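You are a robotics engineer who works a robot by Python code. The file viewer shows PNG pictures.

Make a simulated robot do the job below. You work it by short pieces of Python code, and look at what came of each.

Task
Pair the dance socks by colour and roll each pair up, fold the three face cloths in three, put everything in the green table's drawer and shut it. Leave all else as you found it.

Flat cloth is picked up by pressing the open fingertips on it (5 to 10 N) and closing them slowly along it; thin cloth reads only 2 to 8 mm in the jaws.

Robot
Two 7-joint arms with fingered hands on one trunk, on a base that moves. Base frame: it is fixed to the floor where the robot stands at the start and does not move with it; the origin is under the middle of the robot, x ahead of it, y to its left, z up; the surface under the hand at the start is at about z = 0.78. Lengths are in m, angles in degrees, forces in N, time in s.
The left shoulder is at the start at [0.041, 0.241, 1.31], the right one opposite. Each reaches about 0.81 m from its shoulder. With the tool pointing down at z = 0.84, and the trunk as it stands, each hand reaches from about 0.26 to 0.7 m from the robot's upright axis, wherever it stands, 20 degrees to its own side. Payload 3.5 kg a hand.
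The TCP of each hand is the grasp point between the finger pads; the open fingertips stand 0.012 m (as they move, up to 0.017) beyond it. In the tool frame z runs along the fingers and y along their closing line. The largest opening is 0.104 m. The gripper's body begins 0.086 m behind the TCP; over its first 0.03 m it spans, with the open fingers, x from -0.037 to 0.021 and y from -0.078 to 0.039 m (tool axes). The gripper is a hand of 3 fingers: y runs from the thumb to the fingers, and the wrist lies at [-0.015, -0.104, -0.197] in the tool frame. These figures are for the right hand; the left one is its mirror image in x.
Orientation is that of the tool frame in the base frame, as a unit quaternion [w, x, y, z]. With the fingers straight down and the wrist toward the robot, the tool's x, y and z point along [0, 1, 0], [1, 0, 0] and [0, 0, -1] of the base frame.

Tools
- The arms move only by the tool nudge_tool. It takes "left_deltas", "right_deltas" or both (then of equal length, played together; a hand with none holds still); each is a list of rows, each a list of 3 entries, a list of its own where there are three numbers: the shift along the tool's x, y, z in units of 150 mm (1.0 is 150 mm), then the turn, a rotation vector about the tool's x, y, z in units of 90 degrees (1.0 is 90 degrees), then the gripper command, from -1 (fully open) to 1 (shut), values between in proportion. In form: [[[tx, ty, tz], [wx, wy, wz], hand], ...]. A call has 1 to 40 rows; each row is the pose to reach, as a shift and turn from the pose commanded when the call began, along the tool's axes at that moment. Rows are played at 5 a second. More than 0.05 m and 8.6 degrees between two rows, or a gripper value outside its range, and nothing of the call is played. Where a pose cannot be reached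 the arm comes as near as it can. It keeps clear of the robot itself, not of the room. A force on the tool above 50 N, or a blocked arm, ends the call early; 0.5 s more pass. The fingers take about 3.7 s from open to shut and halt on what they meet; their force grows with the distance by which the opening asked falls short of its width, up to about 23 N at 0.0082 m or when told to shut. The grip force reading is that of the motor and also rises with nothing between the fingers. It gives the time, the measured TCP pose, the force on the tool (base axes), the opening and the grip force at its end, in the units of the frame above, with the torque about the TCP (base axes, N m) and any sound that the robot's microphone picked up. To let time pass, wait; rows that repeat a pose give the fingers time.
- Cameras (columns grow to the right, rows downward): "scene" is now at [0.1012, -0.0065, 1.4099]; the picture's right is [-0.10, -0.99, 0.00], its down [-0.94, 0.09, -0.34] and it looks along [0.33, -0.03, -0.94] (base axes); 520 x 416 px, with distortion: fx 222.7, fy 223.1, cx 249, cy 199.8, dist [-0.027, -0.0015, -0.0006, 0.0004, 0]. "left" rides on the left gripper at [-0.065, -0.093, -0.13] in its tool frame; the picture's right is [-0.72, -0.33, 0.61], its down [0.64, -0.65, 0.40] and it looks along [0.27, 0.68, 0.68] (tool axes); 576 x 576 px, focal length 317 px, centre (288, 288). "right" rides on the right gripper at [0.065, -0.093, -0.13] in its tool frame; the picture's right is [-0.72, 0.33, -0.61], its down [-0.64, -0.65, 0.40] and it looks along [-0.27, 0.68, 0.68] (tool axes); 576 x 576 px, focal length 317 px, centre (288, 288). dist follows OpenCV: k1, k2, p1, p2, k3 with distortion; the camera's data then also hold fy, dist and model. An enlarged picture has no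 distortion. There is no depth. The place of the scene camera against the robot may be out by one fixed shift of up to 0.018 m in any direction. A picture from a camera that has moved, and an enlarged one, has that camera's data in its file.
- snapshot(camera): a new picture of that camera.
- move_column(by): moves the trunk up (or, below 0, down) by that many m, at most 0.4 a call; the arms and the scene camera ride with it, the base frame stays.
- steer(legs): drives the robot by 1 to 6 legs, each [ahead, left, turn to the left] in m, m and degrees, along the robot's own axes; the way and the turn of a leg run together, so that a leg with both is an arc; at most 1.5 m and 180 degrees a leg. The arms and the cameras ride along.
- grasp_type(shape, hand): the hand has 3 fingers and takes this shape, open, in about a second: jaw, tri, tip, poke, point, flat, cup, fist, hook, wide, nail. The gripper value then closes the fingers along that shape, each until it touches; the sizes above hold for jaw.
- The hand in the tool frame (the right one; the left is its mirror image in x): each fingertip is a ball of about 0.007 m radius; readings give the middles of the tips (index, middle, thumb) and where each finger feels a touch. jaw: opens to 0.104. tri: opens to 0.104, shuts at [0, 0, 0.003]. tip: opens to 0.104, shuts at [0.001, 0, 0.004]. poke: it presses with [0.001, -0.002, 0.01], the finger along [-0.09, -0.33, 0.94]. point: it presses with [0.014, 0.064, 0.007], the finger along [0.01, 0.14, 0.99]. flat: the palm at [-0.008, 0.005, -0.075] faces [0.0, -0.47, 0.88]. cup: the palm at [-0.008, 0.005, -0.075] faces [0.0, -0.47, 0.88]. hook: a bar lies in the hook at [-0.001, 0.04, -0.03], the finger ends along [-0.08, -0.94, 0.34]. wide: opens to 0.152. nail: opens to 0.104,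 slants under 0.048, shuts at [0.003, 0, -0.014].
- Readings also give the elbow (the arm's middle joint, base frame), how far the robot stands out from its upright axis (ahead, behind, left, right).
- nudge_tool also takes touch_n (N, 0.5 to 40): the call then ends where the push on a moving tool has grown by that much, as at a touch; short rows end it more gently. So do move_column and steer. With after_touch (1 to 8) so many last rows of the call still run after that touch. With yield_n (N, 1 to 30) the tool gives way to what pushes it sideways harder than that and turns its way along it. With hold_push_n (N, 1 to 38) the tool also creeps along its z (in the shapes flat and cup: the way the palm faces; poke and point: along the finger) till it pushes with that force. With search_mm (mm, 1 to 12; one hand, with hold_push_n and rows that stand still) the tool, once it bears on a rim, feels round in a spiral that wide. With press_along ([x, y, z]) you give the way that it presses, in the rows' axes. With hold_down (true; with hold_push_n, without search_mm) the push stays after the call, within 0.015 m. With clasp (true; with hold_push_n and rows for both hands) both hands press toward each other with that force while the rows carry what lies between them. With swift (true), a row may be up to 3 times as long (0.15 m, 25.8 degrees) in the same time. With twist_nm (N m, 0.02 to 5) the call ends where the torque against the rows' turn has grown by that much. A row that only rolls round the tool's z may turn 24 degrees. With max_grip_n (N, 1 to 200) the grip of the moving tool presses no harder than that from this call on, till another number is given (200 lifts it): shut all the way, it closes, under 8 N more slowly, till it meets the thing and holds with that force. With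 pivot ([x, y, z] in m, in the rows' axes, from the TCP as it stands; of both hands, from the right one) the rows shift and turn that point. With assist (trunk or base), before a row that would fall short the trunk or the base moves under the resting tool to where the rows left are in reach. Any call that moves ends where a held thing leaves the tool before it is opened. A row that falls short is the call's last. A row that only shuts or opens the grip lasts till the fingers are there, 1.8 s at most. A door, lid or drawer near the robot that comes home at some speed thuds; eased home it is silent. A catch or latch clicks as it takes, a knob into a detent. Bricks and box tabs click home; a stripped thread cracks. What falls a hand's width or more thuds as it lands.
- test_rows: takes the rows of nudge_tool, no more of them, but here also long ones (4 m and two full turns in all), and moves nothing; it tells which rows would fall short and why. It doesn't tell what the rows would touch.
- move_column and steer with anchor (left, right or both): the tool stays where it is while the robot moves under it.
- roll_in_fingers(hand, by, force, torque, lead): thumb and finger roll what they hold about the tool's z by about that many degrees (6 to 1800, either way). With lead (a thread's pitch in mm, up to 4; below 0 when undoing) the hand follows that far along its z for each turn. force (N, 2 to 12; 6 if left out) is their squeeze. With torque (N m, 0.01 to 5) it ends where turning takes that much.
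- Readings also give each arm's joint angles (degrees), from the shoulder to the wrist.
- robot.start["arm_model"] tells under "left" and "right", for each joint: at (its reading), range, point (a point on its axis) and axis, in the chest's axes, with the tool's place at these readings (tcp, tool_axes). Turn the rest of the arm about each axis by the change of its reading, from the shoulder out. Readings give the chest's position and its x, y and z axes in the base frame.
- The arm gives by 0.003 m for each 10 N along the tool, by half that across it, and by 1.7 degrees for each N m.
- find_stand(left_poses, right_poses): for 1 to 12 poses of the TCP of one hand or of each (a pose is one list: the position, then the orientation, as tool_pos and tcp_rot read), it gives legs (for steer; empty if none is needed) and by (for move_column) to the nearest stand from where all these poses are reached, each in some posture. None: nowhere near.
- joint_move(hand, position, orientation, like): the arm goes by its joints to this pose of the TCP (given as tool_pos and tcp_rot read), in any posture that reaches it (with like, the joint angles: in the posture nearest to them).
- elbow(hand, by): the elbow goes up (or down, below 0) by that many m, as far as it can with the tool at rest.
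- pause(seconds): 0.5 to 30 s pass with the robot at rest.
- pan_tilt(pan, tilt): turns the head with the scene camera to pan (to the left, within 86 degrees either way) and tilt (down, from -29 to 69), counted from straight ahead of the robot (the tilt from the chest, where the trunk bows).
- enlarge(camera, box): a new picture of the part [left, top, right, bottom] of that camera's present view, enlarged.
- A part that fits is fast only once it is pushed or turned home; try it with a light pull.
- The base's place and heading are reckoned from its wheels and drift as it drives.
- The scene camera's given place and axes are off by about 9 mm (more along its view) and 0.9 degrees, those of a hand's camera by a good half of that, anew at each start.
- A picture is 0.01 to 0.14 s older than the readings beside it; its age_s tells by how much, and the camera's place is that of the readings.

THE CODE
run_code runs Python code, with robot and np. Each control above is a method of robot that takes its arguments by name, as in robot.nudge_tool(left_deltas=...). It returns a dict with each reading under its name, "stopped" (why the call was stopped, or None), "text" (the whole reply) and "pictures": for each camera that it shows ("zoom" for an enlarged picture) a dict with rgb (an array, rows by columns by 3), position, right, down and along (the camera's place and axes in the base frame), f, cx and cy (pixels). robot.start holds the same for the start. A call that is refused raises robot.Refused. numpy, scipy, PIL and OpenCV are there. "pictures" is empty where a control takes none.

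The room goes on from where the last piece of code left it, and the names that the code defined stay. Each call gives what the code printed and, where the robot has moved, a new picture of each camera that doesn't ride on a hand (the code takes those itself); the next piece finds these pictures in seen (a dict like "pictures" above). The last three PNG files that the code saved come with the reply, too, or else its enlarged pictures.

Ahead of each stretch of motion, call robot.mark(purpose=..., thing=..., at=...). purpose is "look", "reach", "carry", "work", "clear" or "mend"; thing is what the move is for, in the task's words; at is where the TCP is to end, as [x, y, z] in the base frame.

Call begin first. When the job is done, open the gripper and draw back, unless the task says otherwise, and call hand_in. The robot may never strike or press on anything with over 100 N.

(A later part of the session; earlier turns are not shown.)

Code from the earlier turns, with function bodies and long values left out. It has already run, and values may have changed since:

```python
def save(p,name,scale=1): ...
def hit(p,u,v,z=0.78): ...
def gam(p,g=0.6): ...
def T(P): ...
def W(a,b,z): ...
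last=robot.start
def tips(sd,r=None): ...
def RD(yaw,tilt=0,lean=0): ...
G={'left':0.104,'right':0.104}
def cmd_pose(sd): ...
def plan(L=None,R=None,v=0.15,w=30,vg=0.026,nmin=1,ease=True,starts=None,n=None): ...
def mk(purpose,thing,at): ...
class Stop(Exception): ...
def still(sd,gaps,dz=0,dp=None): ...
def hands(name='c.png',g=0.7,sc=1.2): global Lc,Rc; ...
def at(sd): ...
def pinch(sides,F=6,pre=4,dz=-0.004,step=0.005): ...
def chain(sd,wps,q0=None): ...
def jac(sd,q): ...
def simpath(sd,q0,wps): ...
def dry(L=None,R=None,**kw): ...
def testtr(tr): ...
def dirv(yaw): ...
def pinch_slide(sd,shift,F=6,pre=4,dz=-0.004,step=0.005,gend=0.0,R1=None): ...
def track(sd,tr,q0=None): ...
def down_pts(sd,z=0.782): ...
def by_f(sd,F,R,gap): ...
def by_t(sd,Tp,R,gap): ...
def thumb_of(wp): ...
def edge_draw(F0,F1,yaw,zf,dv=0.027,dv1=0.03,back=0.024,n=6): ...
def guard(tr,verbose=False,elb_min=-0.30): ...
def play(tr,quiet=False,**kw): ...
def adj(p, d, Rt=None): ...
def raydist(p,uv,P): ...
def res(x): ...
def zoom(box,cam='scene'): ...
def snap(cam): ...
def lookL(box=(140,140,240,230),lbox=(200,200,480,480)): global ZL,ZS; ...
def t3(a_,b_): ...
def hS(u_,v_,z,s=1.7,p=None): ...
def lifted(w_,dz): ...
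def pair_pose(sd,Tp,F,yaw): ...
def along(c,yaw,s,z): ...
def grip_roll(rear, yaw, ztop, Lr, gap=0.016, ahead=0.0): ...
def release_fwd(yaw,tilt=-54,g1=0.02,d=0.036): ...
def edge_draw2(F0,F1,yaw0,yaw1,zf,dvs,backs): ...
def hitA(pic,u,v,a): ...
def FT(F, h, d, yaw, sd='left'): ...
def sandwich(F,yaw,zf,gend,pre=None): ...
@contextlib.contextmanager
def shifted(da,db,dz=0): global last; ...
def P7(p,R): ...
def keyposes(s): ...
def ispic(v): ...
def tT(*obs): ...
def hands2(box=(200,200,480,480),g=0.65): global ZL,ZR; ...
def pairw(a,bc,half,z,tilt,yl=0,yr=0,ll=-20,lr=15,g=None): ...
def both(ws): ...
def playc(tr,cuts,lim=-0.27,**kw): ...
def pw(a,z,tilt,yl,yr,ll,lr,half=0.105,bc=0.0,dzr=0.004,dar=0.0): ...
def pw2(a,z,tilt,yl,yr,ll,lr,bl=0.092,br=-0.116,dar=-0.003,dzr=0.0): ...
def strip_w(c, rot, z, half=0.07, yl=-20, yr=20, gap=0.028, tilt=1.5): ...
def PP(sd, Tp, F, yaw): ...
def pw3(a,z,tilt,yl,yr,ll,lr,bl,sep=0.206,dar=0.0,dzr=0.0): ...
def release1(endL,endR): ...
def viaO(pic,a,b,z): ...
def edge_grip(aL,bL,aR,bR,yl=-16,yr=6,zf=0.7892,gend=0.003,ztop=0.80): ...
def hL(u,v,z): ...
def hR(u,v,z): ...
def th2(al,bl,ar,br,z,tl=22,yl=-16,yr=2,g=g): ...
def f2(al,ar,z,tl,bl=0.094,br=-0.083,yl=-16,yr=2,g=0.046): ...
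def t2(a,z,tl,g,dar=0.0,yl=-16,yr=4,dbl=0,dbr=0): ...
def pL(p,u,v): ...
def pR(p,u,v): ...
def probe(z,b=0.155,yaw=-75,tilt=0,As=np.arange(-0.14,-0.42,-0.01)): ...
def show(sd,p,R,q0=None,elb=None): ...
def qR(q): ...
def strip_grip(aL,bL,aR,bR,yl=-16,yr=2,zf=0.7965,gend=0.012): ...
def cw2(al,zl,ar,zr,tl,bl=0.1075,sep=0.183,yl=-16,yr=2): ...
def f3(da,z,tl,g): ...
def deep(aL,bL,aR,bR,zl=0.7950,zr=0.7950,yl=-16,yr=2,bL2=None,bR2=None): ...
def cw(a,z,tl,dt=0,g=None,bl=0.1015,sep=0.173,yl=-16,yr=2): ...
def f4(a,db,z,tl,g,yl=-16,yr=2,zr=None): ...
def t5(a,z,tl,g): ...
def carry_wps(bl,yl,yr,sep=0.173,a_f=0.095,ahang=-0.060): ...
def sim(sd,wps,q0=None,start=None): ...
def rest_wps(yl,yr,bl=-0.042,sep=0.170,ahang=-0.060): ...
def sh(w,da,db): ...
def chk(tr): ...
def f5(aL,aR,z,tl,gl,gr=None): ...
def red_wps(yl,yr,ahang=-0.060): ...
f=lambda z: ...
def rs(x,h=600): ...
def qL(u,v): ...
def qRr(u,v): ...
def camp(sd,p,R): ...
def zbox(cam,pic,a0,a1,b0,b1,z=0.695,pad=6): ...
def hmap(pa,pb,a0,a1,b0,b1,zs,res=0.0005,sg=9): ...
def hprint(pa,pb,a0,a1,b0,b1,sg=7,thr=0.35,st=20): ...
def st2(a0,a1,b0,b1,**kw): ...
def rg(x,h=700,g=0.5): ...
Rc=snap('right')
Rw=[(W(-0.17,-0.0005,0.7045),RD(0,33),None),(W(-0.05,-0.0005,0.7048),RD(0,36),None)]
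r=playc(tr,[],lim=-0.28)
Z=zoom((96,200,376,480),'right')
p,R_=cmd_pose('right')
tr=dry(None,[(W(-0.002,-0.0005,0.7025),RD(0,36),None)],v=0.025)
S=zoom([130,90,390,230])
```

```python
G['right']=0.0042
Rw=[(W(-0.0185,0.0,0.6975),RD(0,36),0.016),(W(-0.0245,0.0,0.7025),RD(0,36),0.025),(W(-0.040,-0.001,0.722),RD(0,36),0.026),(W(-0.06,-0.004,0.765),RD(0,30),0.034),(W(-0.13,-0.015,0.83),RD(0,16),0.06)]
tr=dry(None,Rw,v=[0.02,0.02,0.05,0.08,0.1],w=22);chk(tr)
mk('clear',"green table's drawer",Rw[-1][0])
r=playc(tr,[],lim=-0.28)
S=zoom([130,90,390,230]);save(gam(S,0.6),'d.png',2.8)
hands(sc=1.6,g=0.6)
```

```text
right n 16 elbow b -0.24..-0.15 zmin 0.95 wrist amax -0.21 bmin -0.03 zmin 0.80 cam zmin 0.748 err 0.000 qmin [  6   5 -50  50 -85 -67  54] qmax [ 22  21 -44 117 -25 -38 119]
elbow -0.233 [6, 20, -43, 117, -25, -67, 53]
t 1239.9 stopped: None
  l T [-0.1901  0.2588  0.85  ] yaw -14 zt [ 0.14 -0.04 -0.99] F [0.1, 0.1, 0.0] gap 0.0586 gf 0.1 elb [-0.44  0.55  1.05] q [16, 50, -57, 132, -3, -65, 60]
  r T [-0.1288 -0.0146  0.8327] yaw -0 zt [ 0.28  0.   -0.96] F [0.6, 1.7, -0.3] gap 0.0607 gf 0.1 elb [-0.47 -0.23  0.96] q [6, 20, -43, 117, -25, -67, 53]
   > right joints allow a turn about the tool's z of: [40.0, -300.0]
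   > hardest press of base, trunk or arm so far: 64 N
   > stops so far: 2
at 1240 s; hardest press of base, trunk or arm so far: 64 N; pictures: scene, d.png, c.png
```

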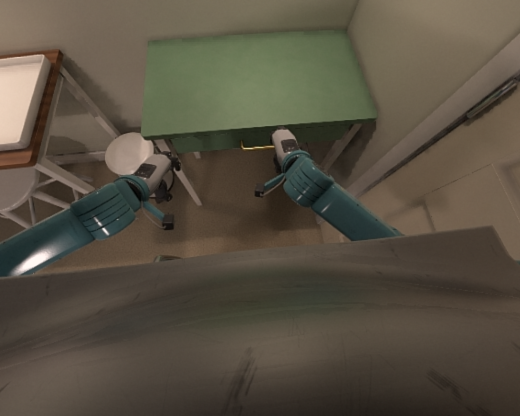

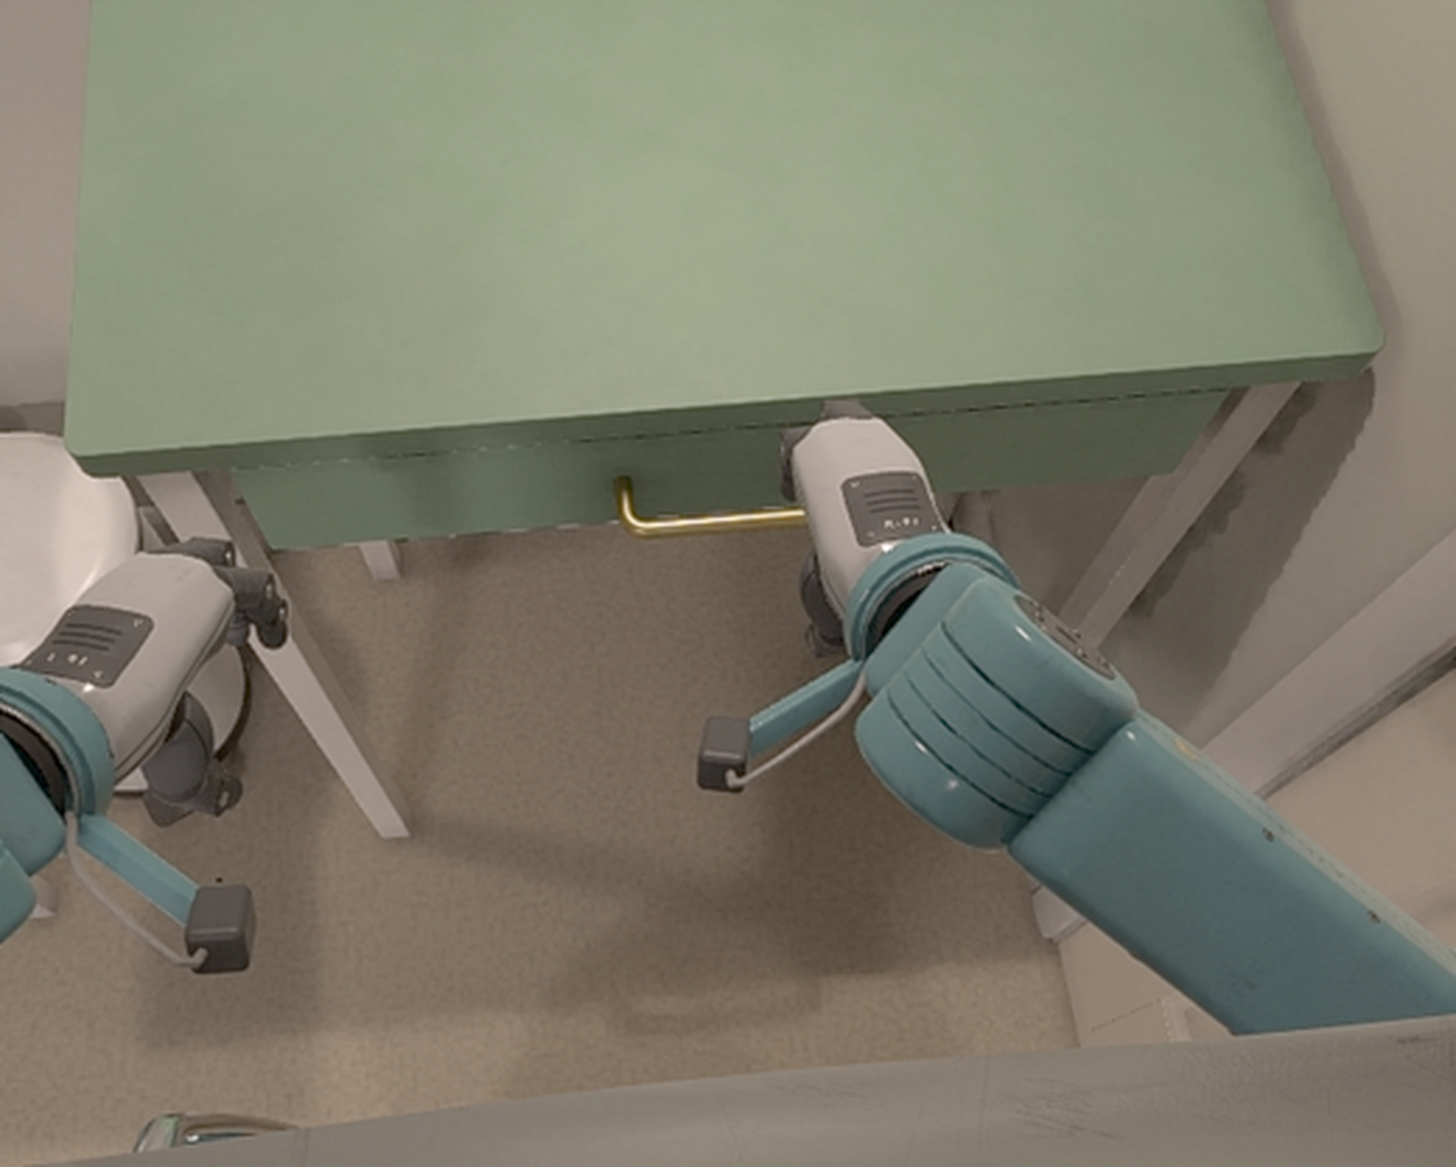

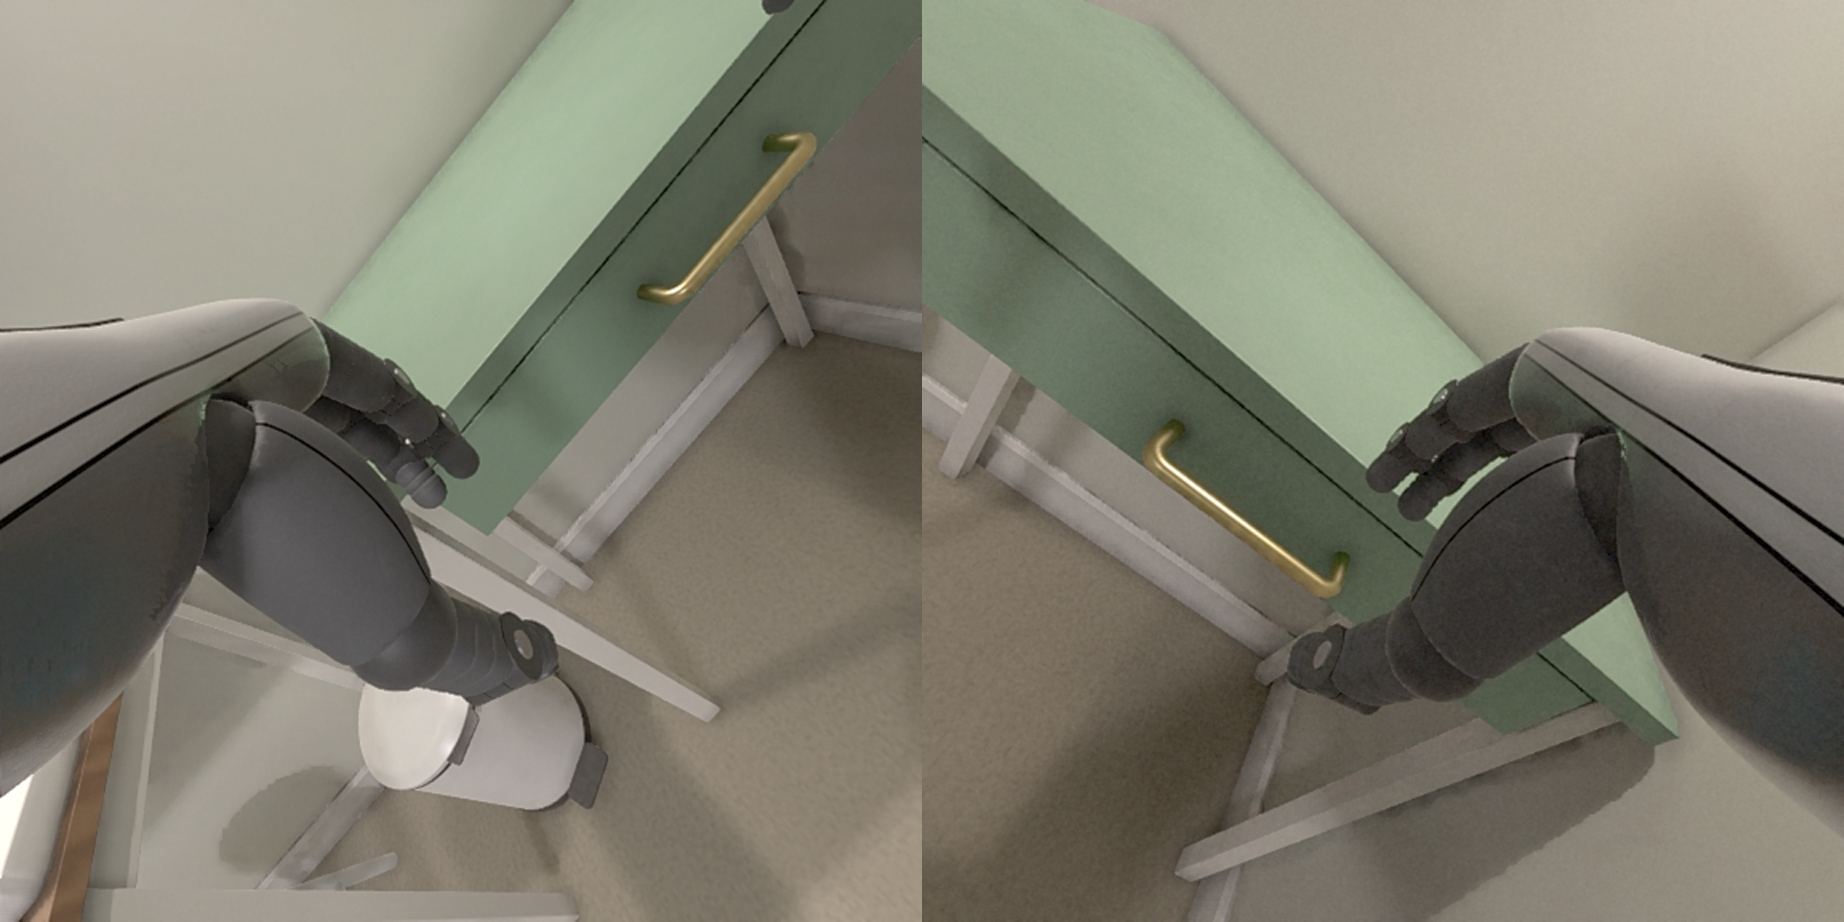

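```python
for u,v in [(1180,480),(1240,528),(1300,573)]: print('bar',T(hit(Rc,(u-922)/1.6,v/1.6,0.709)).round(4))
print('was -0.029 when shut at the start')
```

```text
bar [-0.0293  0.0494  0.709 ]
bar [-0.031   0.0049  0.709 ]
bar [-0.0308 -0.0421  0.709 ]
was -0.029 when shut at the start
at 1240 s; hardest press of base, trunk or arm so far: 64 N; pictures: none, as the robot has not moved
```

Request:
hand_in()

```text
Handed in.
```

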